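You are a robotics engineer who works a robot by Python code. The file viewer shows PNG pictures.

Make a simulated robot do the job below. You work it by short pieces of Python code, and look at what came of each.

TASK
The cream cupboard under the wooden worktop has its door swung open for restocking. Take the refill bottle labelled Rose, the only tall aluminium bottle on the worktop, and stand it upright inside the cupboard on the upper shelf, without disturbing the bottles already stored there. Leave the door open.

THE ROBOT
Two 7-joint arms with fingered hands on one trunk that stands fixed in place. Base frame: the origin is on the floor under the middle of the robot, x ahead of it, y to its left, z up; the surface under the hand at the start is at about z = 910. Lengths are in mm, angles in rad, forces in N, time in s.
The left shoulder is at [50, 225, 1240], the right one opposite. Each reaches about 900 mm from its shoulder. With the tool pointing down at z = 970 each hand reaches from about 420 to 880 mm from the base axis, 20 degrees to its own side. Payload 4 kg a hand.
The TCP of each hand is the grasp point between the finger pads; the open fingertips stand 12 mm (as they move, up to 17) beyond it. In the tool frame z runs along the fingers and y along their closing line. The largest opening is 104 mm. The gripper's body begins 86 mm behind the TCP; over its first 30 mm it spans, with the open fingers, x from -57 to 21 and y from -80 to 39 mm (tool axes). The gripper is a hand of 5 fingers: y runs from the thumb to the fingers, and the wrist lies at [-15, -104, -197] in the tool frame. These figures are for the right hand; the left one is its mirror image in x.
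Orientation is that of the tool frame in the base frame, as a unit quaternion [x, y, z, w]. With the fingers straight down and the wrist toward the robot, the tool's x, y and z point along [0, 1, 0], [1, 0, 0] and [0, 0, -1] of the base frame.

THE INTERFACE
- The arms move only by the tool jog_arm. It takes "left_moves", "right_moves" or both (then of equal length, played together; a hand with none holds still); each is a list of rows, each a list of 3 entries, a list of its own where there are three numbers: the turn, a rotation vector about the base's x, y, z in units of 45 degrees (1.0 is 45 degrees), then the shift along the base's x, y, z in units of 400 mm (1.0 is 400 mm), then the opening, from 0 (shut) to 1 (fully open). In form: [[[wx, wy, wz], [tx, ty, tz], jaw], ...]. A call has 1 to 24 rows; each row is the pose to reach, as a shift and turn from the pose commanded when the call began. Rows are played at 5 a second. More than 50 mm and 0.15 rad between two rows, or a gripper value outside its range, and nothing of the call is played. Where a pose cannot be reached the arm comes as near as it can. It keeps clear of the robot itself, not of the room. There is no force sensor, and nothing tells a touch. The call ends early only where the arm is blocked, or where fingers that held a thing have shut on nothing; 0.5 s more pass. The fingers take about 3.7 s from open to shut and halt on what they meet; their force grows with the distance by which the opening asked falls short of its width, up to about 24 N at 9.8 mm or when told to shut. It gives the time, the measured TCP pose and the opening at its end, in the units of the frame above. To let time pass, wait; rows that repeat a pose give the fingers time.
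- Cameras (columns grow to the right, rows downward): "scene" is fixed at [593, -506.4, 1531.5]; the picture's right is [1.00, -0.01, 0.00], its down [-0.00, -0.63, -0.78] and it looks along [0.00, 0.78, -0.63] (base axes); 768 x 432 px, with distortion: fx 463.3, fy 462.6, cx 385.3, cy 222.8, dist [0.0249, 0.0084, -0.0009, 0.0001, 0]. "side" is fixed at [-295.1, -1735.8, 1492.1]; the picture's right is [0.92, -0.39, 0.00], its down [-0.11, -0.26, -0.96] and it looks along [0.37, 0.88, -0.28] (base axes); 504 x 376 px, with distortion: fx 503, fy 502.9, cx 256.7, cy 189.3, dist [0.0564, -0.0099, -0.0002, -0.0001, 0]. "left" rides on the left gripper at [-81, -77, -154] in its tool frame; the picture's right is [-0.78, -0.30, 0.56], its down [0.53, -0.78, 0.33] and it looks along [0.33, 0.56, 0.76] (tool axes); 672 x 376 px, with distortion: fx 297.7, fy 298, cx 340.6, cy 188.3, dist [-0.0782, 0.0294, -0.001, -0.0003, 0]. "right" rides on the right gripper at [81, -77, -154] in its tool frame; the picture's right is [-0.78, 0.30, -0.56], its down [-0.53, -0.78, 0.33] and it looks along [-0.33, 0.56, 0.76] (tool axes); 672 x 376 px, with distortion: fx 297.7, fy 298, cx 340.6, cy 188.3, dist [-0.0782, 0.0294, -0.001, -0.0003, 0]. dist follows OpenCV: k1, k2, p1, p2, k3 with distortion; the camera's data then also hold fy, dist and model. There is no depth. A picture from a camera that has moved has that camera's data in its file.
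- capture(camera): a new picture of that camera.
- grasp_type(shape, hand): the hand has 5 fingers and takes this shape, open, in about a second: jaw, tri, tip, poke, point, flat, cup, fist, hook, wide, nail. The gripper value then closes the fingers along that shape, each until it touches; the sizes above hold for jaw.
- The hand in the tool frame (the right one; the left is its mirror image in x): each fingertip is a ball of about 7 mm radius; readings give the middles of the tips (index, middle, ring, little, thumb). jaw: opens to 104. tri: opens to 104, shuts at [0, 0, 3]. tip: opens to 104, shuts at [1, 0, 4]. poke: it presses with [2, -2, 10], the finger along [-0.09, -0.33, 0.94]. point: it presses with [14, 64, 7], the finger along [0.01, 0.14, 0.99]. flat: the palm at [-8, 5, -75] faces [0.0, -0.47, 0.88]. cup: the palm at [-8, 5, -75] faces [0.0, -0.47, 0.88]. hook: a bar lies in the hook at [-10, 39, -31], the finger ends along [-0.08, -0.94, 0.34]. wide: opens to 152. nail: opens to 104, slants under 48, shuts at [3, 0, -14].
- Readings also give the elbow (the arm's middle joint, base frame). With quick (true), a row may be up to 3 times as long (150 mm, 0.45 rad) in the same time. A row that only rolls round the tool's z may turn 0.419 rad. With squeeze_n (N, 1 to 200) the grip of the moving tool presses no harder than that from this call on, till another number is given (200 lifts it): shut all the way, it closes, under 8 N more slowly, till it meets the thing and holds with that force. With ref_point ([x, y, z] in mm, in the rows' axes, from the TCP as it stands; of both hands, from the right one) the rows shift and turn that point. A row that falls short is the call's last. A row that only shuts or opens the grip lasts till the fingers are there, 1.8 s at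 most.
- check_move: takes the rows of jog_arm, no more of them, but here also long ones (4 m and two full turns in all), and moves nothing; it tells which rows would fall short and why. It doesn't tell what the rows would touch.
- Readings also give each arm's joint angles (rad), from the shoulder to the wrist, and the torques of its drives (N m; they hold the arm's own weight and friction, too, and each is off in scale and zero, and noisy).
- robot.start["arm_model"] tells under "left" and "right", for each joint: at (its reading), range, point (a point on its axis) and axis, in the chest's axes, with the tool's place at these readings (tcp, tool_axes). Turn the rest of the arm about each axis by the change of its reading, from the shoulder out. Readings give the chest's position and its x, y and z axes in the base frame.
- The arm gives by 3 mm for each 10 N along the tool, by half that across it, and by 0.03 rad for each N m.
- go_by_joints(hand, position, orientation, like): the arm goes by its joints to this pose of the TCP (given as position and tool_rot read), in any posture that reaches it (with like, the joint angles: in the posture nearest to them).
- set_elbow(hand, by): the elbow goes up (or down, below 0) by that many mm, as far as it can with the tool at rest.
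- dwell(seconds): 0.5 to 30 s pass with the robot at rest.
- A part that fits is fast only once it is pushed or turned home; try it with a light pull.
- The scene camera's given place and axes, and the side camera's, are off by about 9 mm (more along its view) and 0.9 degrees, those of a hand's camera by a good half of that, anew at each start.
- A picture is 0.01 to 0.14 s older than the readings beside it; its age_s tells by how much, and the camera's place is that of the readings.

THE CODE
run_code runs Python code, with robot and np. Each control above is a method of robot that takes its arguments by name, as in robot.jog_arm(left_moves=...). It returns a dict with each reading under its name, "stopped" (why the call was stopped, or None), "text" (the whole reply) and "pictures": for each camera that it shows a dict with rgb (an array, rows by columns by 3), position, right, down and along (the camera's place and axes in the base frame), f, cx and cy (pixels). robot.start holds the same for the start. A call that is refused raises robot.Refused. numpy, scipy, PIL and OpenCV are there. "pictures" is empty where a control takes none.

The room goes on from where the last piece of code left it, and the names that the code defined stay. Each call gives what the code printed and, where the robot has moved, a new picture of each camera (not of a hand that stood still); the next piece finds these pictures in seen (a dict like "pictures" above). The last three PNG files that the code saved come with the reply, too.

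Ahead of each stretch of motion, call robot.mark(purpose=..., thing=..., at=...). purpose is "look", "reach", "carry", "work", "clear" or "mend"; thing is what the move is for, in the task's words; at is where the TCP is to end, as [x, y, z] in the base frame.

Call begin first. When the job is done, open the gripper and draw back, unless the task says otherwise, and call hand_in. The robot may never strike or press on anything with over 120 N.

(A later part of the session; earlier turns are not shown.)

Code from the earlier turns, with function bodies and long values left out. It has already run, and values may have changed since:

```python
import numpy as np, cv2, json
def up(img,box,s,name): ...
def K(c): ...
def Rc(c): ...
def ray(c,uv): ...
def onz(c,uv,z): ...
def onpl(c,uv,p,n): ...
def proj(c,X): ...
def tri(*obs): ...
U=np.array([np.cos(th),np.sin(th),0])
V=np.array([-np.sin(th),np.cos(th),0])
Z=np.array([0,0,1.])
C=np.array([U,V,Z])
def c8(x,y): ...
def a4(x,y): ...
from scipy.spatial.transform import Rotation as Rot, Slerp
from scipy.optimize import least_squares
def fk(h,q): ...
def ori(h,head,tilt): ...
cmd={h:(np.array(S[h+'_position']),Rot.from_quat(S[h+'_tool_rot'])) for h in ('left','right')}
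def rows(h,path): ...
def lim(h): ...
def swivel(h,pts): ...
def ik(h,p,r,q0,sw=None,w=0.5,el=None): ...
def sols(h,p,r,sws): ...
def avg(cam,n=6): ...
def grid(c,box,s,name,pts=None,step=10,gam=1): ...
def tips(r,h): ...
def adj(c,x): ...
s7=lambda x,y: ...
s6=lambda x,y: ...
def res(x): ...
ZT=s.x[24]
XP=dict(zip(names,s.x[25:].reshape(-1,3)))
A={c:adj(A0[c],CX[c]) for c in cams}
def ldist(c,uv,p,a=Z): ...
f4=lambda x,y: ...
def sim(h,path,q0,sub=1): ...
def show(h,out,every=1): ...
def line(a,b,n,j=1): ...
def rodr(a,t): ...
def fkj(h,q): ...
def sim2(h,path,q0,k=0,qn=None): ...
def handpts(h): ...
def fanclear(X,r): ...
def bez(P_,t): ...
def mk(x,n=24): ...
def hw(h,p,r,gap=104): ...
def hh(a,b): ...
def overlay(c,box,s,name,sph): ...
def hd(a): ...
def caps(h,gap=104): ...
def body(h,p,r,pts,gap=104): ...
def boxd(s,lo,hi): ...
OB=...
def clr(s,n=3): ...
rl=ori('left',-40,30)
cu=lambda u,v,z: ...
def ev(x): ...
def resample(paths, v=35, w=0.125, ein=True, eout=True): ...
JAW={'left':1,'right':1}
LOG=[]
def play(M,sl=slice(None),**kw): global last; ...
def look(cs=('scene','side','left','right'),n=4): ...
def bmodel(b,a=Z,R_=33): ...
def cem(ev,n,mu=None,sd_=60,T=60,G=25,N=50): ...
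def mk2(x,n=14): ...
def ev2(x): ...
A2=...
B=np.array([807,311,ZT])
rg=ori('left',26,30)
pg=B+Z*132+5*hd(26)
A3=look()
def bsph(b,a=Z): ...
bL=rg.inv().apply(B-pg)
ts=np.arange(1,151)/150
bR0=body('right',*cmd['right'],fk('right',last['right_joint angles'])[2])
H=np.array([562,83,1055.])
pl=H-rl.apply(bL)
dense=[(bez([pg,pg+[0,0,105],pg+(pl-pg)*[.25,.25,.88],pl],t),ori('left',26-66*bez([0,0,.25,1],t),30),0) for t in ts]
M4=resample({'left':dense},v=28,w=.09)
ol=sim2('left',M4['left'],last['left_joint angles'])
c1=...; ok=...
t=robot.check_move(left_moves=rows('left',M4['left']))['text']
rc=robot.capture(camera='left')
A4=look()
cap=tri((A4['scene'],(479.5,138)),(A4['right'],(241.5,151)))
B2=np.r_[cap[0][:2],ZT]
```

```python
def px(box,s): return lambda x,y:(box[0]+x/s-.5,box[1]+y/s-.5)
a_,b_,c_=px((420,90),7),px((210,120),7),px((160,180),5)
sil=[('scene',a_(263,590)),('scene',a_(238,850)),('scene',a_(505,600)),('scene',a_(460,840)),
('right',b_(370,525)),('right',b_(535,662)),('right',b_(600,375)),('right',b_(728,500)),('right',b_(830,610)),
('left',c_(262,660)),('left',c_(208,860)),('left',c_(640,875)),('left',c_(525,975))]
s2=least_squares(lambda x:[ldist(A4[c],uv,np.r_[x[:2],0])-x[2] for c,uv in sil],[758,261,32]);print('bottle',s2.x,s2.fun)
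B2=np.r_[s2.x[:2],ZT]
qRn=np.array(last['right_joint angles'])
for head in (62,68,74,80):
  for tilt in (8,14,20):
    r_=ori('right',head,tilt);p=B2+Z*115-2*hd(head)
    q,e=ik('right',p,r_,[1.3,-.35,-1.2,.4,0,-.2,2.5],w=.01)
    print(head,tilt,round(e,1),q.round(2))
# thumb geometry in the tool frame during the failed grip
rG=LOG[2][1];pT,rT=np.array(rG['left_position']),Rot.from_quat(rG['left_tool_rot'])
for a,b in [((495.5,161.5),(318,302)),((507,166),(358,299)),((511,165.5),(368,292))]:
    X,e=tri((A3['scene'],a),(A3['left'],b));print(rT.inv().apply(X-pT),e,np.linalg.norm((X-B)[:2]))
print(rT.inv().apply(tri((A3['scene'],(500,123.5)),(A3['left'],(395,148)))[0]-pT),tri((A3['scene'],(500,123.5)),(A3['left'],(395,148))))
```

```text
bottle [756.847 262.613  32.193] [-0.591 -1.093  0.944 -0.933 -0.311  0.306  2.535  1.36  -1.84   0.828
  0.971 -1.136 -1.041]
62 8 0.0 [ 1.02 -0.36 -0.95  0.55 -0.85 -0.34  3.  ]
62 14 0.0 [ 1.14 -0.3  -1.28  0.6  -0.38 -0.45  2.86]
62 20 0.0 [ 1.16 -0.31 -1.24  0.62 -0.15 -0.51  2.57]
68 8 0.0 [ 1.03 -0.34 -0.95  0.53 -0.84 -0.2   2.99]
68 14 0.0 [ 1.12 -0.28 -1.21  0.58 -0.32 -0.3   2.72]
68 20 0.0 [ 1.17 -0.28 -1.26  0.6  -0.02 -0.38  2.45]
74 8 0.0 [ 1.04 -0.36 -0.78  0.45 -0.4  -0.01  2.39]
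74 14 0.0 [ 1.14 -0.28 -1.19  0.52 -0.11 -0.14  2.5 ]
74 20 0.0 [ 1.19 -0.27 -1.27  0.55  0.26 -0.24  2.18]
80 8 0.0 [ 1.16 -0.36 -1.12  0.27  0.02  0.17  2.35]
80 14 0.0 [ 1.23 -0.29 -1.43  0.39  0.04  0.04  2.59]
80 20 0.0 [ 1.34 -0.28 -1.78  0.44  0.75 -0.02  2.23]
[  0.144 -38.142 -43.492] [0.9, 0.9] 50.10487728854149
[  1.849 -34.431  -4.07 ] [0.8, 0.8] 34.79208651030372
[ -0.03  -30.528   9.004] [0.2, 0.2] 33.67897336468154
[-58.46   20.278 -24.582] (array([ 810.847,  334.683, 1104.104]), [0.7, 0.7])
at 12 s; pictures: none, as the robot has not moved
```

```python
def bdist(s,b):
    d=s[0]-b;rho=np.linalg.norm(d[:,:2],axis=1);hs=np.linspace(0,210,106);rs=np.interp(hs,[0,150,170,186,198,199,210],[33,33,26,14,14,19,19])
    D=np.hypot(np.maximum(rho[:,None]-rs[None],0),d[:,2:3]-hs[None]).min(1)-s[1];return round(float(D.min()),1)
print('wall shelf',C@onpl(A['side'],(345,64.5),U*868,U));ws=onpl(A['side'],(345,64.5),U*868,U);print(C@onpl(A['side'],(328,67.3),ws,V))
OB['funnel']=([679,-283,900],[721,-241,962])
p0,r0=cmd['left'];print(np.degrees(np.arctan2(*r0.apply([0,0,1])[[1,0]])))
park=np.array([610,330,1165.]);rpark=ori('left',10,30)
sl=Slerp([0,1],Rot.concatenate([r0,rpark]))
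dL=[(bez([p0,p0+[-8,32,42],p0+[-80,50,42],park],t),sl(t*t),.13+.87*min(1,1.5*t)) for t in ts]
rgR=ori('right',66,14);pgR=B2+Z*110;preR=pgR-rgR.apply([0,0,85])
pR0,rR0=cmd['right'];slR=Slerp([0,1],Rot.concatenate([rR0,rgR]))
dR=[(bez([pR0,pR0+[50,40,0],preR-rgR.apply([0,0,75])+[0,0,25],preR],t**1.3),slR(t**1.3),1) for t in ts]
JAW['left']=.13
M5=resample({'left':dL,'right':dR},v=28,w=.1)
M5b=line((preR,rgR),(pgR,rgR),4)
ol=sim2('left',M5['left']+M5['left'][-1:]*4,last['left_joint angles']);orr=sim2('right',M5['right']+M5b,qRn)
print('now',bdist(hw('left',p0,r0,20),B2))
for i,(a,b,o,p) in enumerate(zip(M5['left']+M5['left'][-1:]*4,M5['right']+M5b,ol,orr)):
    bl=body('left',*a[:2],o[2],min(104*a[2],13+6*i));br=body('right',*b[:2],p[2])
    print(i,bdist(bl,B2),clr(body('left',*a[:2],o[2],104*a[2]),2),'|',p[0].round(2),round(p[1]),bdist(br,B2),clr(br,2),hh(bl,br)[0])
print(robot.check_move(left_moves=rows('left',M5['left']+M5['left'][-1:]*4),right_moves=rows('right',M5['right']+M5b))['text'])
```

```text
wall shelf [ 868.    -446.83  1385.221]
[ 642.281 -446.83  1384.09 ]
19.457692636398882
now 1.4
0 8.7 [('wshelf', 27), ('wall', 55)] | [ 0.52  0.48 -0.4   1.94  1.1  -0.84  1.11] 0 285.9 [('door', 60), ('beaker', 89)] 147.0
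1 18.9 [('wshelf', 19), ('wall', 51)] | [ 0.54  0.44 -0.42  1.92  1.02 -0.84  1.15] 0 271.6 [('door', 58), ('beaker', 90)] 152.2
2 26.8 [('wshelf', 20), ('wall', 51)] | [ 0.56  0.37 -0.44  1.87  0.91 -0.83  1.2 ] 0 249.3 [('door', 57), ('beaker', 92)] 155.7
3 30.8 [('wshelf', 26), ('wall', 56)] | [ 0.58  0.3  -0.46  1.82  0.8  -0.82  1.24] 0 226.6 [('door', 59), ('beaker', 93)] 147.1
4 34.4 [('wshelf', 34), ('wall', 62)] | [ 0.6   0.23 -0.48  1.76  0.7  -0.8   1.27] 0 203.7 [('door', 63), ('beaker', 83)] 138.9
5 39.0 [('wshelf', 44), ('wall', 70)] | [ 0.61  0.15 -0.5   1.69  0.61 -0.78  1.3 ] 0 180.9 [('door', 71), ('beaker', 74)] 135.3
6 45.3 [('wshelf', 54), ('wall', 80)] | [ 0.62  0.08 -0.5   1.62  0.52 -0.75  1.32] 0 158.3 [('beaker', 65), ('door', 82)] 138.1
7 53.9 [('wshelf', 66), ('wall', 90)] | [ 0.64  0.01 -0.51  1.54  0.42 -0.72  1.35] 0 136.0 [('beaker', 57), ('top', 92)] 140.7
8 64.8 [('wshelf', 79), ('top', 87)] | [ 0.65 -0.06 -0.5   1.46  0.33 -0.67  1.37] 0 114.4 [('beaker', 47), ('top', 81)] 126.3
9 78.4 [('top', 81), ('fan', 92)] | [ 0.66 -0.14 -0.49  1.36  0.23 -0.63  1.4 ] 0 93.7 [('beaker', 34), ('top', 74)] 118.6
10 94.9 [('top', 74), ('fan', 94)] | [ 0.66 -0.22 -0.46  1.26  0.11 -0.57  1.44] 0 74.7 [('beaker', 19), ('top', 68)] 119.4
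11 108.4 [('top', 69), ('fan', 96)] | [ 0.67 -0.28 -0.43  1.18  0.02 -0.52  1.47] 0 62.6 [('beaker', 11), ('top', 65)] 124.1
12 115.8 [('top', 67), ('fan', 94)] | [ 0.67 -0.32 -0.42  1.14 -0.04 -0.5   1.49] 0 56.9 [('beaker', 9), ('scale', 64)] 126.2
13 115.9 [('top', 67), ('fan', 94)] | [ 0.71 -0.36 -0.39  1.03 -0.08 -0.44  1.51] 0 41.4 [('beaker', 9), ('funnel', 65)] 120.0
14 116.2 [('top', 67), ('fan', 94)] | [ 0.76 -0.4  -0.36  0.9  -0.14 -0.38  1.54] 9 28.6 [('beaker', 10), ('funnel', 58)] 112.8
15 116.7 [('top', 67), ('fan', 94)] | [ 0.83 -0.4  -0.33  0.76 -0.23 -0.31  1.62] 54 20.2 [('beaker', 1), ('funnel', 53)] 92.1
16 116.8 [('top', 67), ('fan', 94)] | [ 0.9  -0.4  -0.28  0.6  -0.38 -0.23  1.74] 104 11.6 [('beaker', -3), ('funnel', 48)] 75.2
every row is in reach
left fingertips at the last pose, as now bent (base frame): [[614.0, 340.0, 1168.0], [606.0, 338.0, 1153.0], [593.0, 345.0, 1140.0], [575.0, 343.0, 1133.0], [614.0, 321.0, 1163.0]]
right fingertips at the last pose, as now bent (base frame): [[812.0, 243.0, 1024.0], [812.0, 240.0, 1007.0], [809.0, 232.0, 992.0], [798.0, 213.0, 982.0], [704.0, 288.0, 1019.0]]
at 12 s; pictures: scene, side
```

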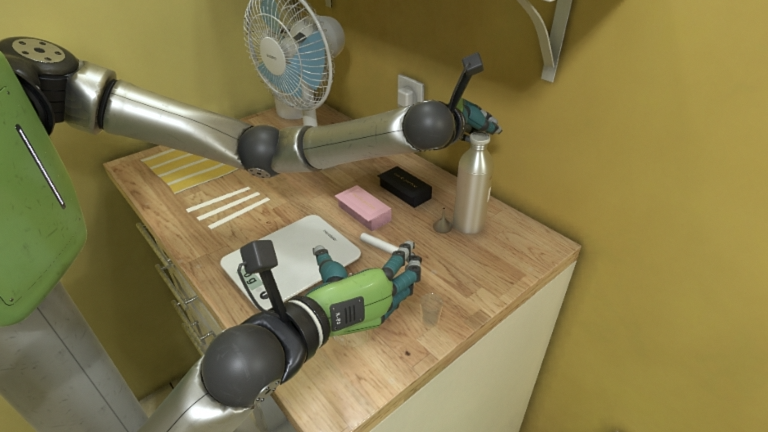

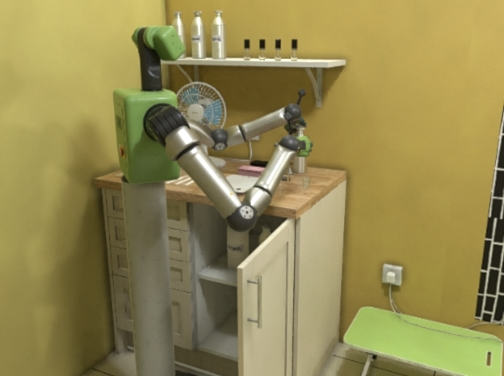

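```python
OB['wshelf']=([635,-460,1378],[900,500,1410])
def raise_el(h,q,dz):
    p,R_,pts=fk(h,q);r_=Rot.from_matrix(R_);z0=pts[3][2];sw=swivel(h,pts)
    for i in range(120):
        if abs(fk(h,q)[2][3][2]-z0)>=abs(dz): break
        sw+=np.sign(dz);q,e=ik(h,p,r_,q,sw,.01)
    return q
def spl(way,n=200):
    from scipy.interpolate import BSpline
    W=np.array(way,float);k=min(3,len(W)-1);kn=np.r_[[0]*k,np.linspace(0,1,len(W)-k+1),[1]*k]
    return BSpline(kn,W,k)(np.arange(1,n+1)/n)
def rpath(way,j,n=200): return [(cu(*w[:3]),ori('right',w[3],14),j) for w in spl(way,n)]
g=C@pgR;print(g)
way=[[*g,66],[g[0]-5,g[1]-10,1110,66],[600,-300,1160,75],[400,-330,1160,92],[200,-345,1150,102],[165,-345,1020,100],[165,-300,900,72],[170,-300,720,66],[200,-300,675,66],[370,-300,665,66]]
RB=rpath(way,0,40)
for dz in (60,100,140):
    q=raise_el('right',qRn,dz);PA=M5['right']+M5b+RB;o=sim2('right',PA,q);print(dz,q.round(2))
    for i in [8,12,16]+list(range(19,len(PA),3)):
        print('  ',i,(C@PA[i][0]).round(),o[i][0].round(2),round(o[i][1]),(C@o[i][2][3]).round(),clr(body('right',*PA[i][:2],o[i][2],104 if i<=16 else 62),2))
```

```text
[ 746.572 -290.538 1018.608]
60 [ 0.68  0.72 -0.69  1.94  1.18 -0.58  1.26]
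   8 [ 603. -352. 1072.] [ 0.73  0.06 -0.67  1.46  0.3  -0.63  1.62] 0 [  73. -368.  989.] [('beaker', 50), ('top', 93)]
   12 [ 672. -326. 1039.] [ 0.73 -0.22 -0.58  1.14 -0.07 -0.5   1.73] 0 [ 130. -292.  998.] [('beaker', 9), ('top', 69)]
   16 [ 747. -291. 1019.] [ 0.93 -0.4  -0.4   0.58 -0.43 -0.23  1.93] 71 [ 188. -267. 1063.] [('beaker', 3), ('funnel', 48)]
   19 [ 694. -300. 1115.] [ 0.88 -0.26 -0.61  1.13  0.04 -0.62  1.71] 0 [ 161. -302. 1038.] [('beaker', 60), ('top', 104)]
   22 [ 592. -306. 1149.] [ 0.78 -0.   -0.64  1.61  0.33 -0.84  1.59] 0 [  97. -360. 1002.] [('beaker', 106), ('door', 110)]
   25 [ 485. -317. 1159.] [ 0.69  0.27 -0.59  1.93  0.66 -0.9   1.5 ] 0 [  14. -416.  989.] [('door', 75), ('beaker', 116)]
   28 [ 380. -330. 1158.] [ 0.57  0.56 -0.48  2.15  1.02 -0.86  1.38] 0 [ -87. -454.  996.] [('door', 78), ('beaker', 108)]
   31 [ 282. -339. 1149.] [ 0.34  0.84 -0.28  2.29  1.42 -0.76  1.14] 0 [-201. -463. 1022.] [('door', 105), ('beaker', 117)]
   34 [ 212. -343. 1118.] [-0.05  0.96  0.    2.34  1.75 -0.71  0.78] 0 [-285. -429. 1038.] [('beaker', 141), ('door', 142)]
   37 [ 179. -343. 1062.] [-0.33  0.86  0.14  2.33  1.83 -0.74  0.52] 0 [-322. -372. 1020.] [('top', 116), ('door', 137)]
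   40 [ 168. -332.  997.] [-0.52  0.72  0.12  2.31  1.73 -0.64  0.36] 0 [-344. -308. 1003.] [('top', 69), ('door', 89)]
   43 [ 165. -315.  929.] [-0.66  0.52  0.03  2.27  1.61 -0.47  0.19] 0 [-351. -227.  989.] [('top', 43), ('door', 50)]
   46 [ 167. -303.  851.] [-0.7   0.28 -0.02  2.09  1.75 -0.44 -0.21] 0 [-323. -145.  970.] [('top', 47), ('door', 61)]
   49 [ 172. -300.  769.] [-0.64  0.06  0.05  1.81  1.92 -0.57 -0.58] 0 [-268.  -96.  947.] [('door', 68), ('top', 104)]
   52 [ 190. -300.  707.] [-0.52 -0.05  0.1   1.55  1.99 -0.66 -0.79] 0 [-217.  -92.  926.] [('door', 69), ('sideR', 123)]
   55 [ 294. -300.  671.] [-0.27 -0.16  0.07  1.27  1.97 -0.61 -0.91] 0 [-127. -116.  901.] [('door', 69), ('sideR', 83)]
100 [ 0.82  0.82 -0.89  1.94  1.18 -0.45  1.38]
   8 [ 603. -352. 1072.] [ 0.78  0.11 -0.77  1.46  0.28 -0.6   1.75] 0 [  70. -389. 1001.] [('beaker', 50), ('door', 95)]
   12 [ 672. -326. 1039.] [ 0.77 -0.17 -0.67  1.14 -0.09 -0.51  1.86] 0 [ 128. -311. 1003.] [('beaker', 10), ('top', 73)]
   16 [ 747. -291. 1019.] [ 0.95 -0.4  -0.49  0.56 -0.46 -0.24  2.06] 46 [ 191. -267. 1068.] [('beaker', 9), ('funnel', 48)]
   19 [ 694. -300. 1115.] [ 0.91 -0.21 -0.7   1.13  0.04 -0.62  1.81] 0 [ 160. -318. 1044.] [('beaker', 62), ('top', 111)]
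   22 [ 592. -306. 1149.] [ 0.83  0.06 -0.72  1.61  0.34 -0.81  1.7 ] 0 [  92. -383. 1014.] [('door', 110), ('beaker', 110)]
   25 [ 485. -317. 1159.] [ 0.76  0.35 -0.69  1.93  0.65 -0.84  1.61] 0 [   5. -441. 1008.] [('door', 90), ('beaker', 116)]
   28 [ 380. -330. 1158.] [ 0.65  0.67 -0.61  2.15  1.02 -0.75  1.47] 0 [-102. -482. 1026.] [('door', 108), ('beaker', 108)]
   31 [ 282. -339. 1149.] [ 0.45  1.01 -0.47  2.29  1.46 -0.56  1.18] 0 [-221. -491. 1074.] [('beaker', 117), ('door', 158)]
   34 [ 212. -343. 1118.] [-0.01  1.2  -0.15  2.34  1.95 -0.47  0.66] 0 [-304. -464. 1110.] [('beaker', 141), ('top', 163)]
   37 [ 179. -343. 1062.] [-0.37  1.08  0.06  2.33  2.03 -0.52  0.38] 0 [-339. -414. 1081.] [('top', 116), ('beaker', 149)]
   40 [ 168. -332.  997.] [-0.54  0.94  0.02  2.31  1.92 -0.41  0.24] 0 [-359. -362. 1054.] [('top', 69), ('door', 89)]
   43 [ 165. -315.  929.] [-0.65  0.75 -0.1   2.27  1.79 -0.24  0.1 ] 0 [-368. -293. 1023.] [('top', 43), ('door', 50)]
   46 [ 167. -303.  851.] [-0.7   0.38 -0.08  2.09  1.87 -0.33 -0.28] 0 [-338. -175.  977.] [('top', 47), ('door', 61)]
   49 [ 172. -300.  769.] [-0.64  0.11  0.    1.81  2.   -0.51 -0.62] 0 [-279. -110.  949.] [('door', 68), ('top', 104)]
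   52 [ 190. -300.  707.] [-0.52 -0.01  0.05  1.55  2.06 -0.62 -0.82] 0 [-227. -101.  927.] [('door', 69), ('sideR', 123)]
   55 [ 294. -300.  671.] [-0.27 -0.13  0.03  1.27  2.04 -0.58 -0.94] 0 [-135. -123.  900.] [('door', 69), ('sideR', 83)]
140 [ 1.    0.9  -1.13  1.94  1.12 -0.31  1.54]
   8 [ 603. -352. 1072.] [ 0.84  0.17 -0.88  1.46  0.24 -0.58  1.91] 0 [  67. -411. 1017.] [('beaker', 50), ('door', 104)]
   12 [ 672. -326. 1039.] [ 0.81 -0.12 -0.78  1.14 -0.11 -0.52  2.01] 0 [ 126. -331. 1012.] [('beaker', 13), ('funnel', 75)]
   16 [ 747. -291. 1019.] [ 0.97 -0.4  -0.61  0.55 -0.47 -0.25  2.2 ] 17 [ 194. -268. 1074.] [('beaker', 18), ('funnel', 48)]
   19 [ 694. -300. 1115.] [ 0.96 -0.16 -0.8   1.13  0.05 -0.61  1.93] 0 [ 158. -337. 1054.] [('beaker', 67), ('top', 119)]
   22 [ 592. -306. 1149.] [ 0.89  0.12 -0.82  1.61  0.33 -0.78  1.83] 0 [  87. -407. 1031.] [('beaker', 115), ('door', 118)]
   25 [ 485. -317. 1159.] [ 0.84  0.43 -0.8   1.93  0.64 -0.77  1.74] 0 [  -4. -467. 1033.] [('door', 115), ('beaker', 116)]
   28 [ 380. -330. 1158.] [ 0.77  0.77 -0.76  2.15  0.99 -0.62  1.6 ] 0 [-115. -506. 1063.] [('beaker', 108), ('door', 145)]
   31 [ 282. -339. 1149.] [ 0.66  1.15 -0.74  2.29  1.5  -0.38  1.22] 0 [-231. -512. 1127.] [('beaker', 117), ('top', 193)]
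   34 [ 212. -343. 1118.] [ 0.17  1.37 -0.41  2.34  2.25 -0.31  0.4 ] 0 [-306. -484. 1167.] [('beaker', 141), ('top', 163)]
   37 [ 179. -343. 1062.] [-0.37  1.3  -0.05  2.33  2.43 -0.33  0.03] 0 [-338. -451. 1146.] [('top', 116), ('beaker', 149)]
   40 [ 168. -332.  997.] [-0.53  1.14 -0.09  2.31  2.33 -0.23 -0.11] 0 [-357. -408. 1102.] [('top', 69), ('door', 89)]
   43 [ 165. -315.  929.] [-0.62  0.89 -0.2   2.27  2.2  -0.1  -0.26] 0 [-369. -335. 1046.] [('top', 43), ('door', 50)]
   46 [ 167. -303.  851.] [-0.68  0.5  -0.17  2.09  2.12 -0.22 -0.47] 0 [-351. -213.  987.] [('top', 47), ('door', 61)]
   49 [ 172. -300.  769.] [-0.63  0.2  -0.08  1.81  2.16 -0.43 -0.72] 0 [-296. -135.  952.] [('door', 68), ('top', 104)]
   52 [ 190. -300.  707.] [-0.52  0.07 -0.02  1.55  2.19 -0.56 -0.89] 0 [-242. -119.  927.] [('door', 69), ('sideR', 123)]
   55 [ 294. -300.  671.] [-0.27 -0.07 -0.06  1.27  2.17 -0.52 -1.  ] 0 [-147. -137.  898.] [('door', 69), ('sideR', 83)]
at 12 s; pictures: none, as the robot has not moved
```

```python
print('beaker rim',[tri((A2['scene'],a),(A['right'],b)) for a,b in [((360,276),(178,333))]])
rim=[('scene',(326.5,291)),('scene',(372.5,291)),('scene',(349,308.3)),('scene',(349,273.3)),('right',(178,332.5)),('right',(216.5,370)),('right',(116,373)),('right',(140,345))]
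s3=least_squares(lambda x:[np.linalg.norm(onz(A[c],uv,x[2])[:2]-x[:2])-x[3] for c,uv in rim],[531,-5,1000,36]);print(s3.x,C@s3.x[:3],s3.fun)
TILT=20
rgR=ori('right',60,TILT);pgR=B2+Z*116+1*hd(60);preR=pgR-70*hd(60)+Z*32
def beak(s):
    d=s[0]-s3.x[:3];return (np.hypot(np.maximum(np.linalg.norm(d[:,:2],axis=1)-40,0),np.maximum(d[:,2],0))-s[1]).min()
rv=(rgR*rR0.inv()).as_rotvec()
def mk5(x,n=10):
    Ps=[pR0,pR0+(preR-pR0)/3+x[:3],pR0+2*(preR-pR0)/3+x[3:6],preR];Rs=[0*rv,rv/3+x[6:9]/200,2*rv/3+x[9:12]/200,rv]
    return [(bez(Ps,t),Rot.from_rotvec(bez(Rs,t))*rR0,1) for t in np.arange(1,n+1)/n]
M5b=line((preR,rgR),(pgR,rgR),4)
x0=np.zeros(12);x0[2]=15;x0[5]=20
for dz in (0,100,140,180):
    q=raise_el('right',qRn,dz);PA=mk5(x0)+M5b;o=sim2('right',PA,q)
    bs=[body('right',*a[:2],p[2]) for a,p in zip(PA,o)]
    print(dz,o[-1][0].round(2),round(o[-1][1]),[round(beak(b)) for b in bs],[bdist(b,B2) for b in bs[-6:]])
```

```text
beaker rim [(array([ 552.78 ,   17.879, 1010.299]), [4.7, 4.7])]
[ 532.181   -4.468 1002.178   34.762] [ 402.381 -348.32  1002.178] [-0.623  0.679  0.929  1.123 -0.673 -1.046 -0.211 -0.178]
0 [ 0.96 -0.4  -0.52  0.61 -0.54 -0.46  2.12] 80 [92, 93, 87, 82, 79, 79, 68, 56, 50, 48, 47, 38, 31, 26] [66.4, 46.2, 34.2, 24.8, 19.1, 10.5]
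100 [ 1.02 -0.4  -0.75  0.58 -0.45 -0.48  2.29] 23 [92, 93, 87, 82, 79, 79, 73, 61, 51, 45, 42, 42, 46, 45] [66.4, 46.2, 34.2, 24.8, 19.1, 10.5]
140 [ 1.05 -0.4  -0.87  0.58 -0.38 -0.5   2.37] 0 [92, 93, 87, 82, 79, 79, 73, 65, 54, 47, 44, 43, 46, 53] [66.4, 46.2, 34.2, 24.8, 19.1, 10.5]
180 [ 1.09 -0.37 -1.    0.58 -0.31 -0.51  2.45] 0 [92, 93, 87, 82, 79, 79, 73, 70, 59, 51, 47, 46, 47, 54] [66.4, 46.2, 34.2, 24.8, 19.1, 10.5]
at 12 s; pictures: none, as the robot has not moved
```

```python
robot.mark(purpose='mend',thing='refill bottle labelled Rose',at=pgR.round().tolist())
last=robot.set_elbow(hand='right',by=150);print(last['text'])
qRn=np.array(last['right_joint angles'])
dense=mk5(x0,600);dR=[dense[max(0,int(round(600*t**1.3))-1)] for t in ts]
M5=resample({'left':dL,'right':dR},v=28,w=.1)
LA=M5['left']+M5['left'][-1:]*4;RA=M5['right']+M5b
ol=sim2('left',LA,last['left_joint angles']);orr=sim2('right',RA,qRn)
BL=[body('left',*a[:2],o[2],104*a[2]) for a,o in zip(LA,ol)];BR=[body('right',*a[:2],o[2]) for a,o in zip(RA,orr)]
c1=min(beak(b) for b in BR);c2=min(hh(a,b)[0] for a,b in zip(BL,BR));c3=min(clr(b,1)[0][1] for b in BL);print(c1,c2,c3,orr[-1][:2])
t=robot.check_move(left_moves=rows('left',LA),right_moves=rows('right',RA))['text'];print(t[:25])
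if t.startswith('every') and c1>35 and c2>35 and c3>30:
    r=play(M5);A5=look()
    grid(A5['right'],(100,100,420,376),4,'a.png',bmodel(B2,R_=32),20)
    grid(A5['left'],(300,150,560,376),4,'b.png',np.vstack([bmodel(B2,R_=32),tips(r,'right')]),20)
    grid(A5['scene'],(400,110,520,260),7,'c.png',np.vstack([bmodel(B2,R_=32),tips(r,'right')]),20)
```

```text
time_s: 13.1
left_position: [787.4, 290.5, 1122.7]
left_tool_rot: [-0.144, 0.853, 0.086, 0.494]
left_finger_gap: 0.1
left_shape: jaw
left_fingertips: [[-7.3, 3.8, 3.9], [11.2, 3.0, 3.6], [27.7, 3.7, -0.5], [43.5, 5.5, -12.5], [1.3, -4.5, 2.3]]
left_joint angles: [1.093, 0.119, -0.565, 1.035, -0.567, -1.66, 2.414]
left_joint torques: [30.54, 0.37, 2.66, 4.55, -1.29, 0.45, 0.01]
left_elbow: [363.6, 256.1, 1094.1]
right_position: [561.2, -36.0, 1112.8]
right_tool_rot: [0.559, 0.561, 0.431, -0.431]
right_finger_gap: 103.9
right_shape: jaw
right_fingertips: [[5.8, 58.3, 3.2], [-11.2, 59.3, 4.9], [-27.5, 57.9, -0.3], [-43.3, 57.5, -19.0], [-0.1, -59.4, 2.2]]
right_joint angles: [1.018, 0.902, -1.15, 1.944, 1.105, -0.302, 1.56]
right_joint torques: [14.64, 2.85, 6.53, 2.56, -0.16, 1.05, 0.3]
right_elbow: [252.9, -487.5, 1126.9]
chest position: [0.7, 0.3, 1239.7]
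chest axes: [[1.0, 0.0, 0.0], [0.0, 1.0, 0.0], [0.0, 0.0, 1.0]]
43.482576813668516 44.6 38 (array([ 1.053, -0.393, -0.881,  0.582, -0.378, -0.5  ,  2.375]), np.float64(1.2350435741525709e-05))
every row is in reach
lef
t 16.2 stopped None ["left joints allow a turn about the tool's z of: [2.443, -1.047]", "right joints allow a turn about the tool's z of: [1.396, -0.698]"]
left pos [609.5, 330.3, 1164.4] err [-0.5  0.3 -0.6] [-0.003  0.002 -0.005] gap 100.9 q [0.712, 0.325, -0.333, 1.995, -0.548, -1.922, 1.955] E [ 427.   69. 1000.] tq [22.46, 2.0, 3.3, 2.93, -0.84, 0.66, -0.02]
right pos [723.5, 205.6, 1056.5] err [ 1.2  2.7 -0.1] [0.001 0.001 0.003] gap 104.0 q [0.991, -0.099, -1.035, 1.133, -0.133, -0.77, 2.295] E [ 153. -357. 1063.] tq [20.31, -6.04, 3.35, 5.23, -0.8, 0.7, 0.31]
at 16 s; pictures: scene, right, left, side, a.png, b.png, c.png
```

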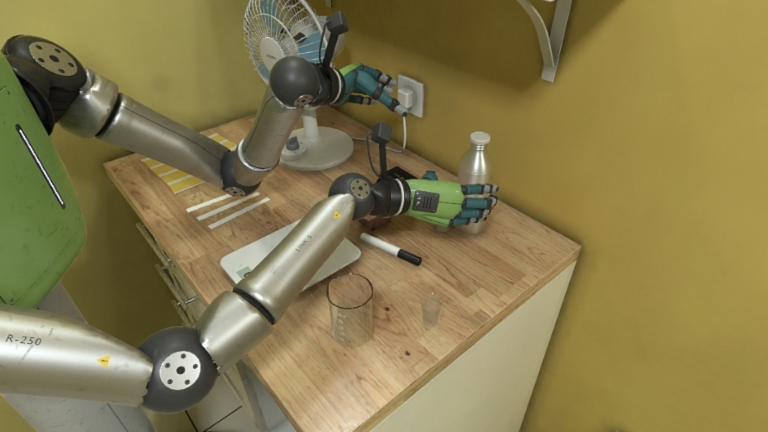

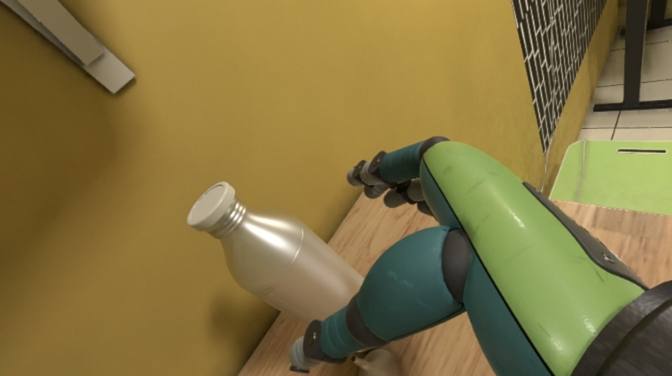

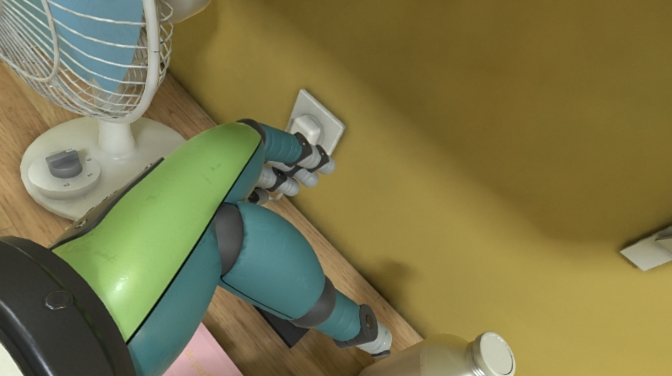

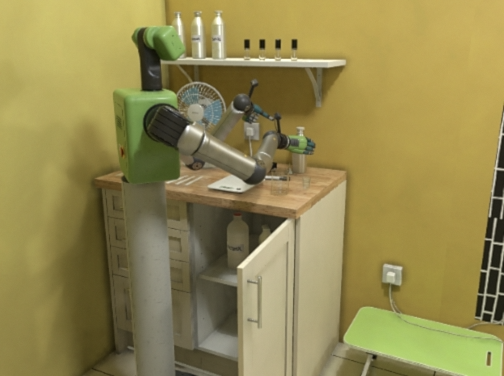

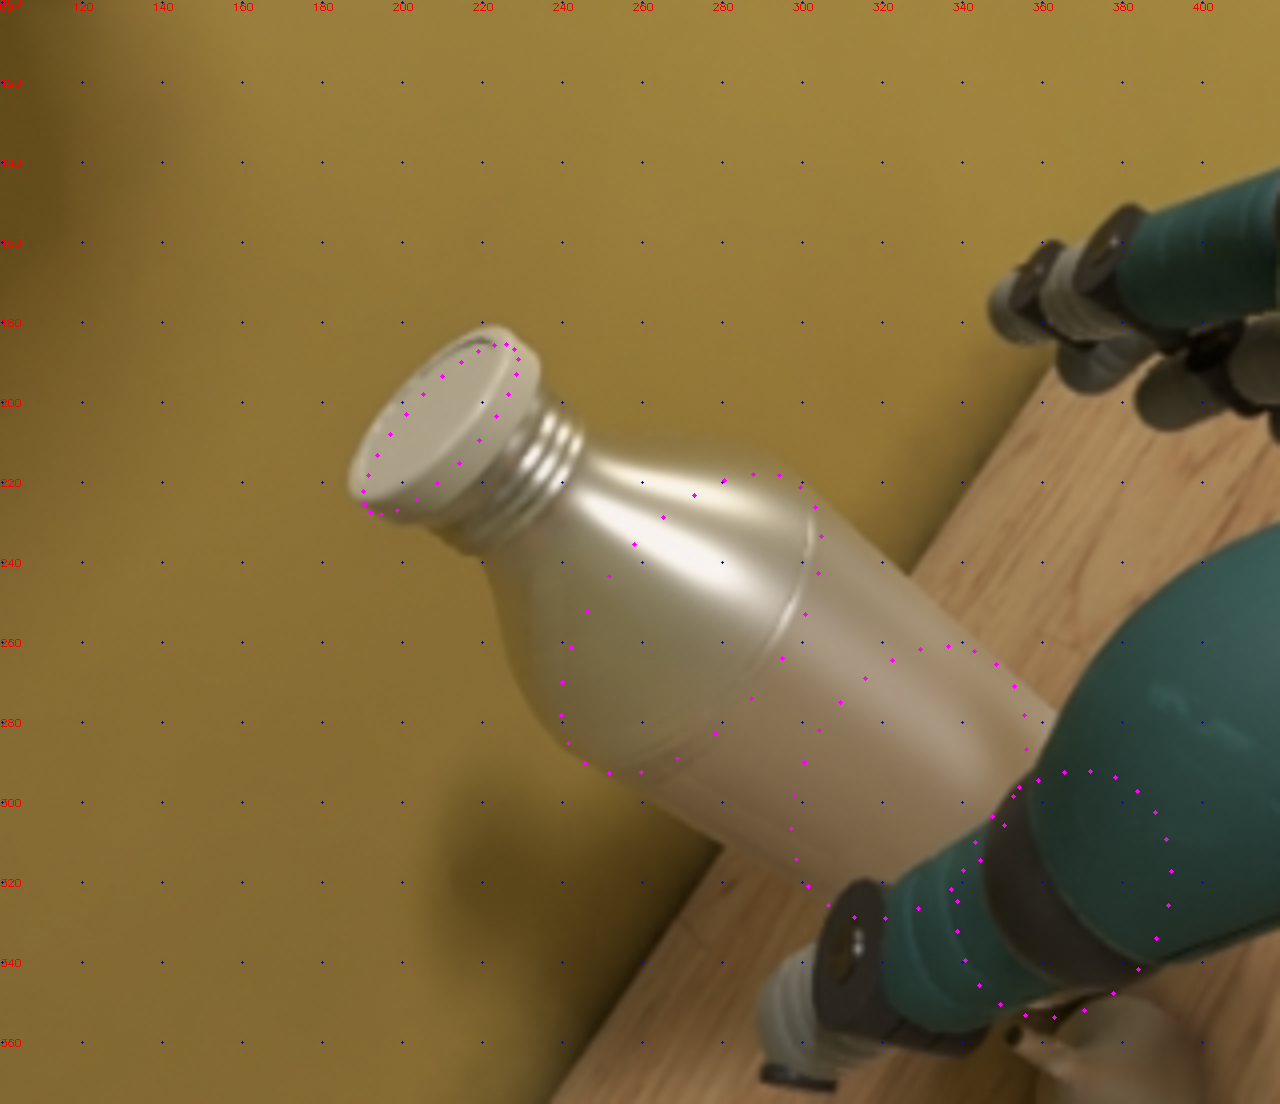

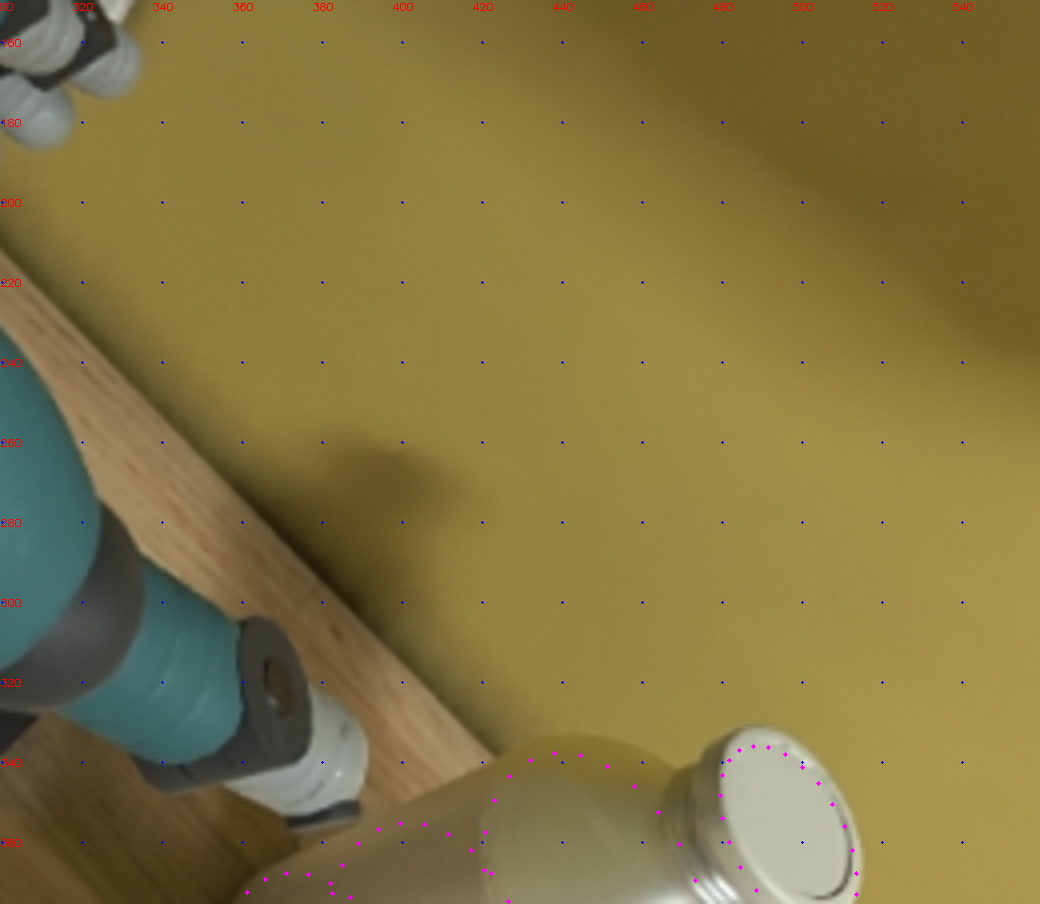

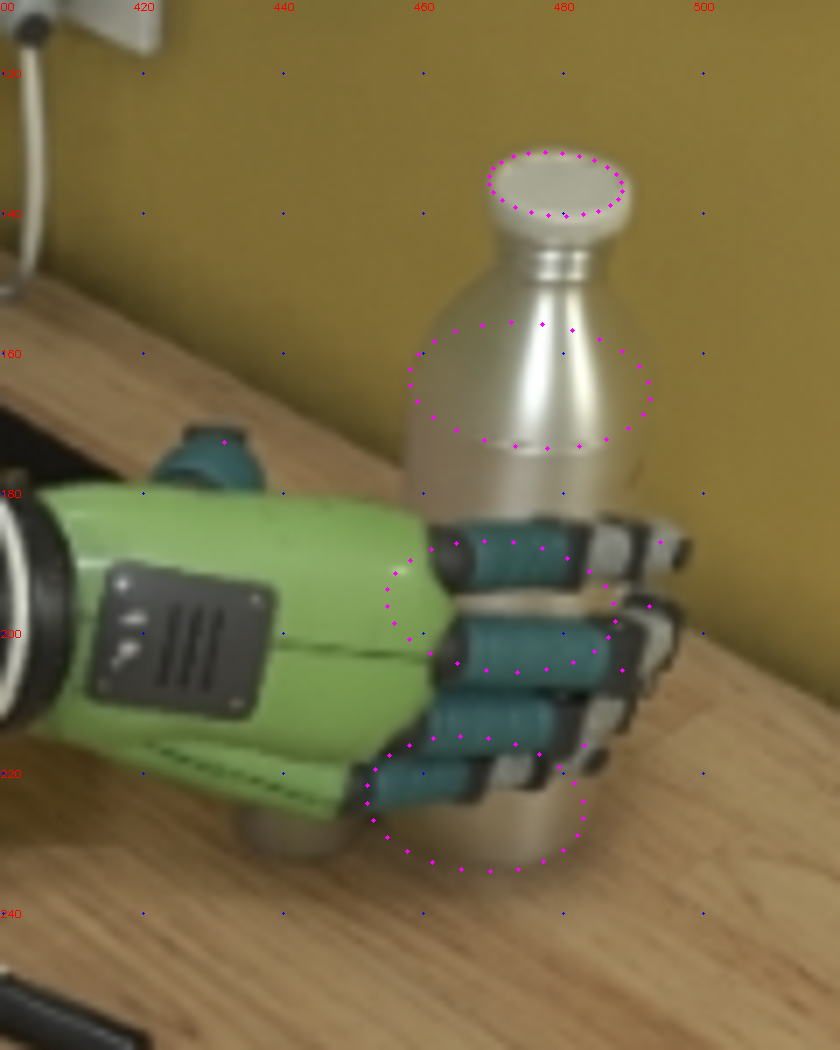

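```python
a_,b_,c_=px((100,100),4),px((300,150),4),px((400,110),7)
print(tri((A5['right'],a_(433,413)),(A5['scene'],c_(561,183)),(A5['left'],b_(790,820))))
sil=[('right',a_(910,575)),('right',a_(1055,710)),('right',a_(725,845)),('right',a_(805,887)),('left',b_(380,808)),('left',b_(495,760)),('scene',c_(404,460)),('scene',c_(646,450))]
s2=least_squares(lambda x:[ldist(A5[c],uv,np.r_[x[:2],0])-x[2] for c,uv in sil],[758,261,32]);print('bottle',s2.x,s2.fun)
TR=tips(last,'right');print(TR,tri((A5['right'],(355,176.5)),(A5['scene'],c_(662,546))))
```

```text
(array([ 759.105,  264.349, 1116.842]), [1.4, 1.0, 0.9])
bottle [759.448 264.773  33.225] [ 1.175  0.715 -0.944 -1.756  2.25   0.752  0.009 -2.202]
[[ 776.554  180.904 1060.759]
 [ 775.299  176.764 1044.201]
 [ 768.859  168.4   1030.664]
 [ 757.063  148.68  1022.21 ]
 [ 672.993  236.932 1055.753]] (array([ 776.907,  179.141, 1062.124]), [1.1, 1.1])
at 16 s; pictures: none, as the robot has not moved
```

```python
B2=np.array([759.1,264.4,ZT]);pgR=B2+Z*116
cmd['right']=(.7*np.array(last['right_position'])+.3*(cmd['right'][0]+[.6,.5,0]),cmd['right'][1])
M6=resample({'right':line(cmd['right'],(pgR,rgR),60)},v=20)
t=robot.check_move(right_moves=rows('right',M6['right']))['text'];print(t[:25])
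if t.startswith('every'):
    M6['right']+=[(pgR,rgR,0)]*2
    r=play(M6);print(r['right_fingertips']);A6=look()
    T_=tips(r,'right')-B2;print(np.linalg.norm(T_[:,:2],axis=1),T_@hd(60),T_[:,2])
    grid(A6['right'],(170,70,470,376),4,'a.png',np.vstack([bmodel(B2),tips(r,'right')]),20)
    grid(A6['scene'],(410,110,530,260),7,'c.png',np.vstack([bmodel(B2),tips(r,'right')]),20)
```

```text
every row is in reach
rig
t 20.2 stopped None ["right joints allow a turn about the tool's z of: [0.175, -0.349]"]
left pos [609.7, 330.4, 1164.6] err [-0.3  0.4 -0.4] [-0.003  0.003 -0.002] gap 100.9 q [0.714, 0.325, -0.335, 1.993, -0.548, -1.922, 1.955] E [ 429.   66. 1001.] tq [22.03, 2.25, 3.17, 2.86, -0.95, 0.73, -0.01]
right pos [758.1, 263.2, 1025.6] err [-1.  -1.2  1. ] [-0.004 -0.001  0.003] gap 53.6 q [1.206, -0.326, -1.375, 0.576, -0.112, -0.532, 2.693] E [ 209. -298. 1127.] tq [20.88, -4.93, 1.88, 2.75, -0.68, 0.3, 0.45]
[[6.2, 35.9, 4.2], [-11.5, 35.6, 4.0], [-28.1, 35.7, -0.3], [-43.2, 31.5, -12.2], [0.9, -36.3, 3.1]]
[35.903 35.41  37.328 41.946 36.609] [  4.662  -1.625 -11.38  -27.768   1.557] [121.479 104.931  90.829  80.74  116.655]
at 20 s; pictures: scene, right, side, a.png, c.png
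```

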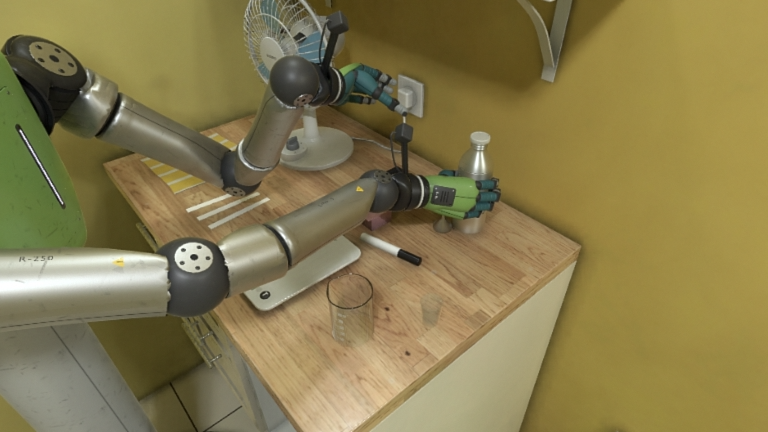

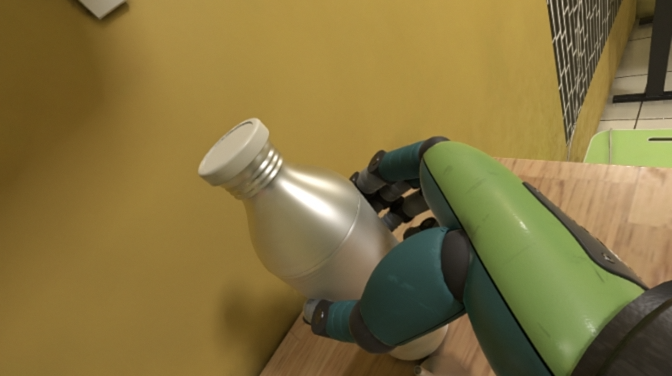

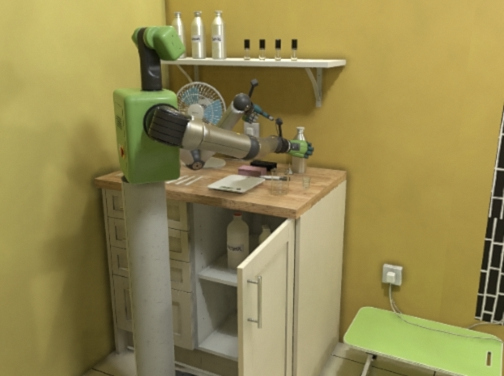

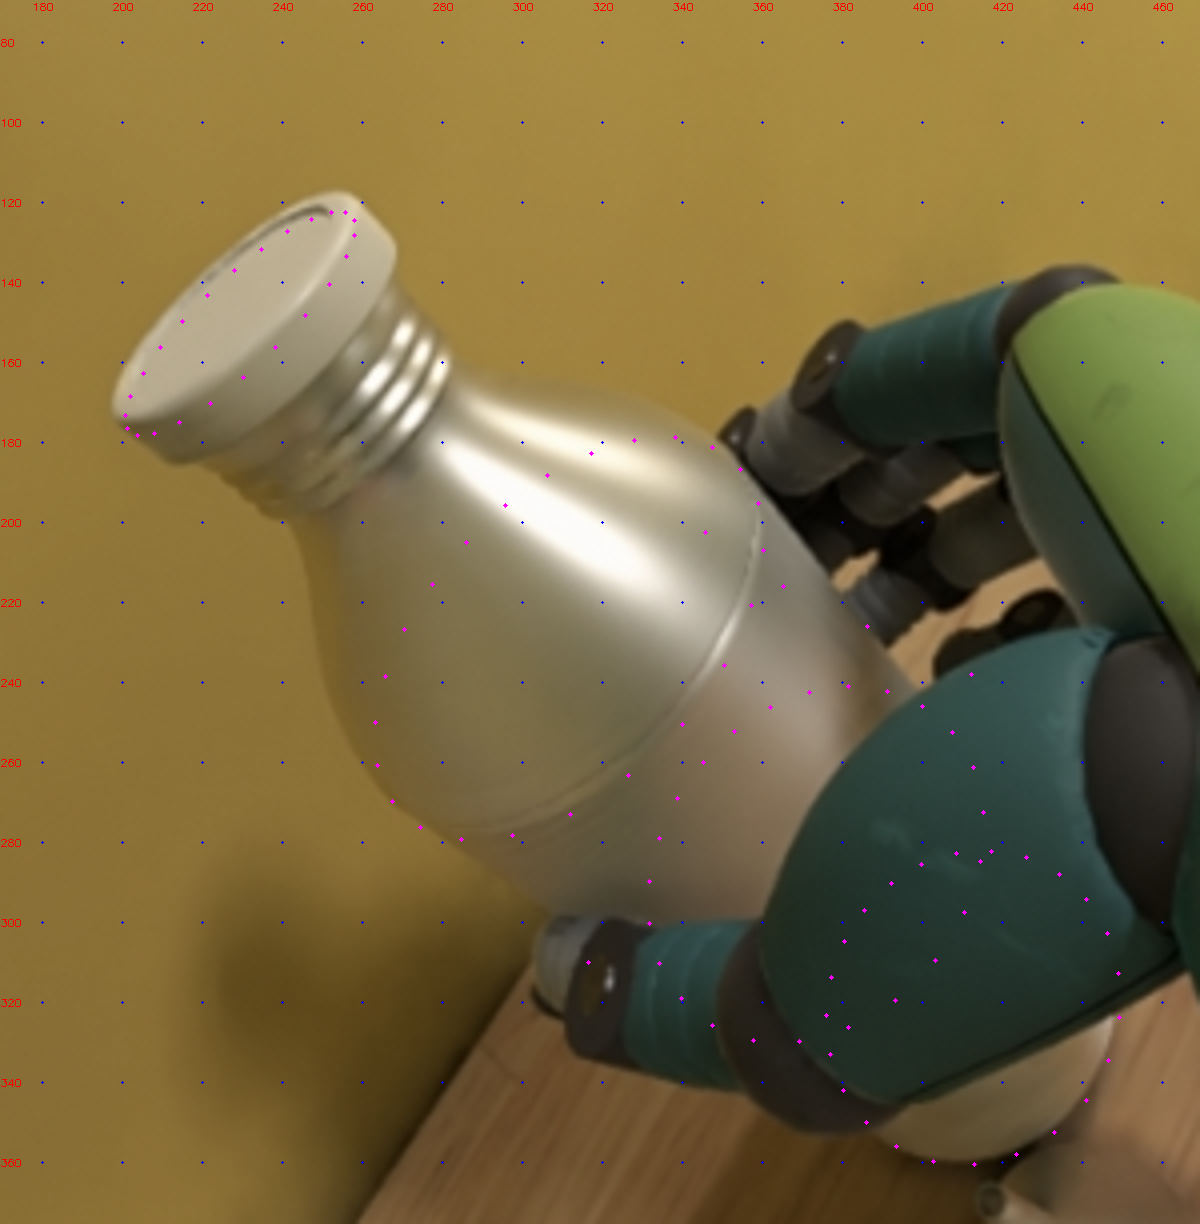

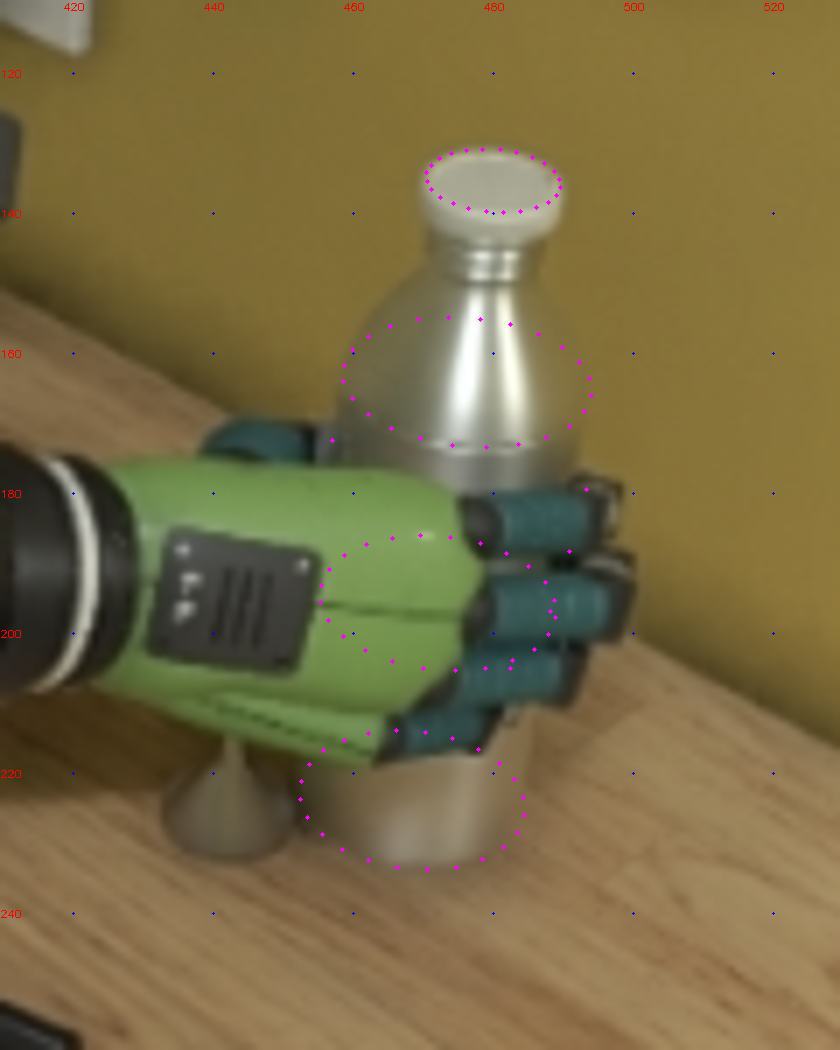

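```python
robot.mark(purpose='carry',thing='refill bottle labelled Rose',at=cu(370,-300,651).round().tolist())
r=play({'right':[(pgR+Z*z,rgR,0) for z in (2,6,11,15)]});print(r['right_fingertips']);A7=look(('right','scene'))
grid(A7['right'],(170,70,470,376),4,'a.png',np.vstack([bmodel(B2+Z*15),tips(r,'right')]),20)
grid(A7['scene'],(410,110,530,260),7,'c.png',np.vstack([bmodel(B2+Z*15),tips(r,'right')]),20)
```

```text
t 21.4 stopped None ["right joints allow a turn about the tool's z of: [0.349, -0.349]"]
left pos [610.0, 330.4, 1164.4] err [ 0.   0.4 -0.6] [-0.003  0.003 -0.002] gap 100.9 q [0.714, 0.325, -0.335, 1.993, -0.548, -1.922, 1.955] E [ 429.   66. 1001.] tq [22.11, 2.29, 3.07, 2.83, -1.0, 0.72, -0.01]
right pos [759.2, 263.5, 1040.0] err [ 0.1 -0.9  0.4] [-0.001  0.002  0.005] gap 53.0 q [1.223, -0.311, -1.36, 0.616, -0.068, -0.559, 2.646] E [ 208. -308. 1133.] tq [24.29, -6.34, 2.63, 3.74, -1.18, 0.74, 0.56]
[[6.2, 35.9, 4.2], [-11.5, 35.6, 4.0], [-27.3, 37.0, 1.5], [-43.2, 31.5, -12.2], [-1.0, -36.0, 2.8]]
at 21 s; pictures: scene, right, side, a.png, c.png
```

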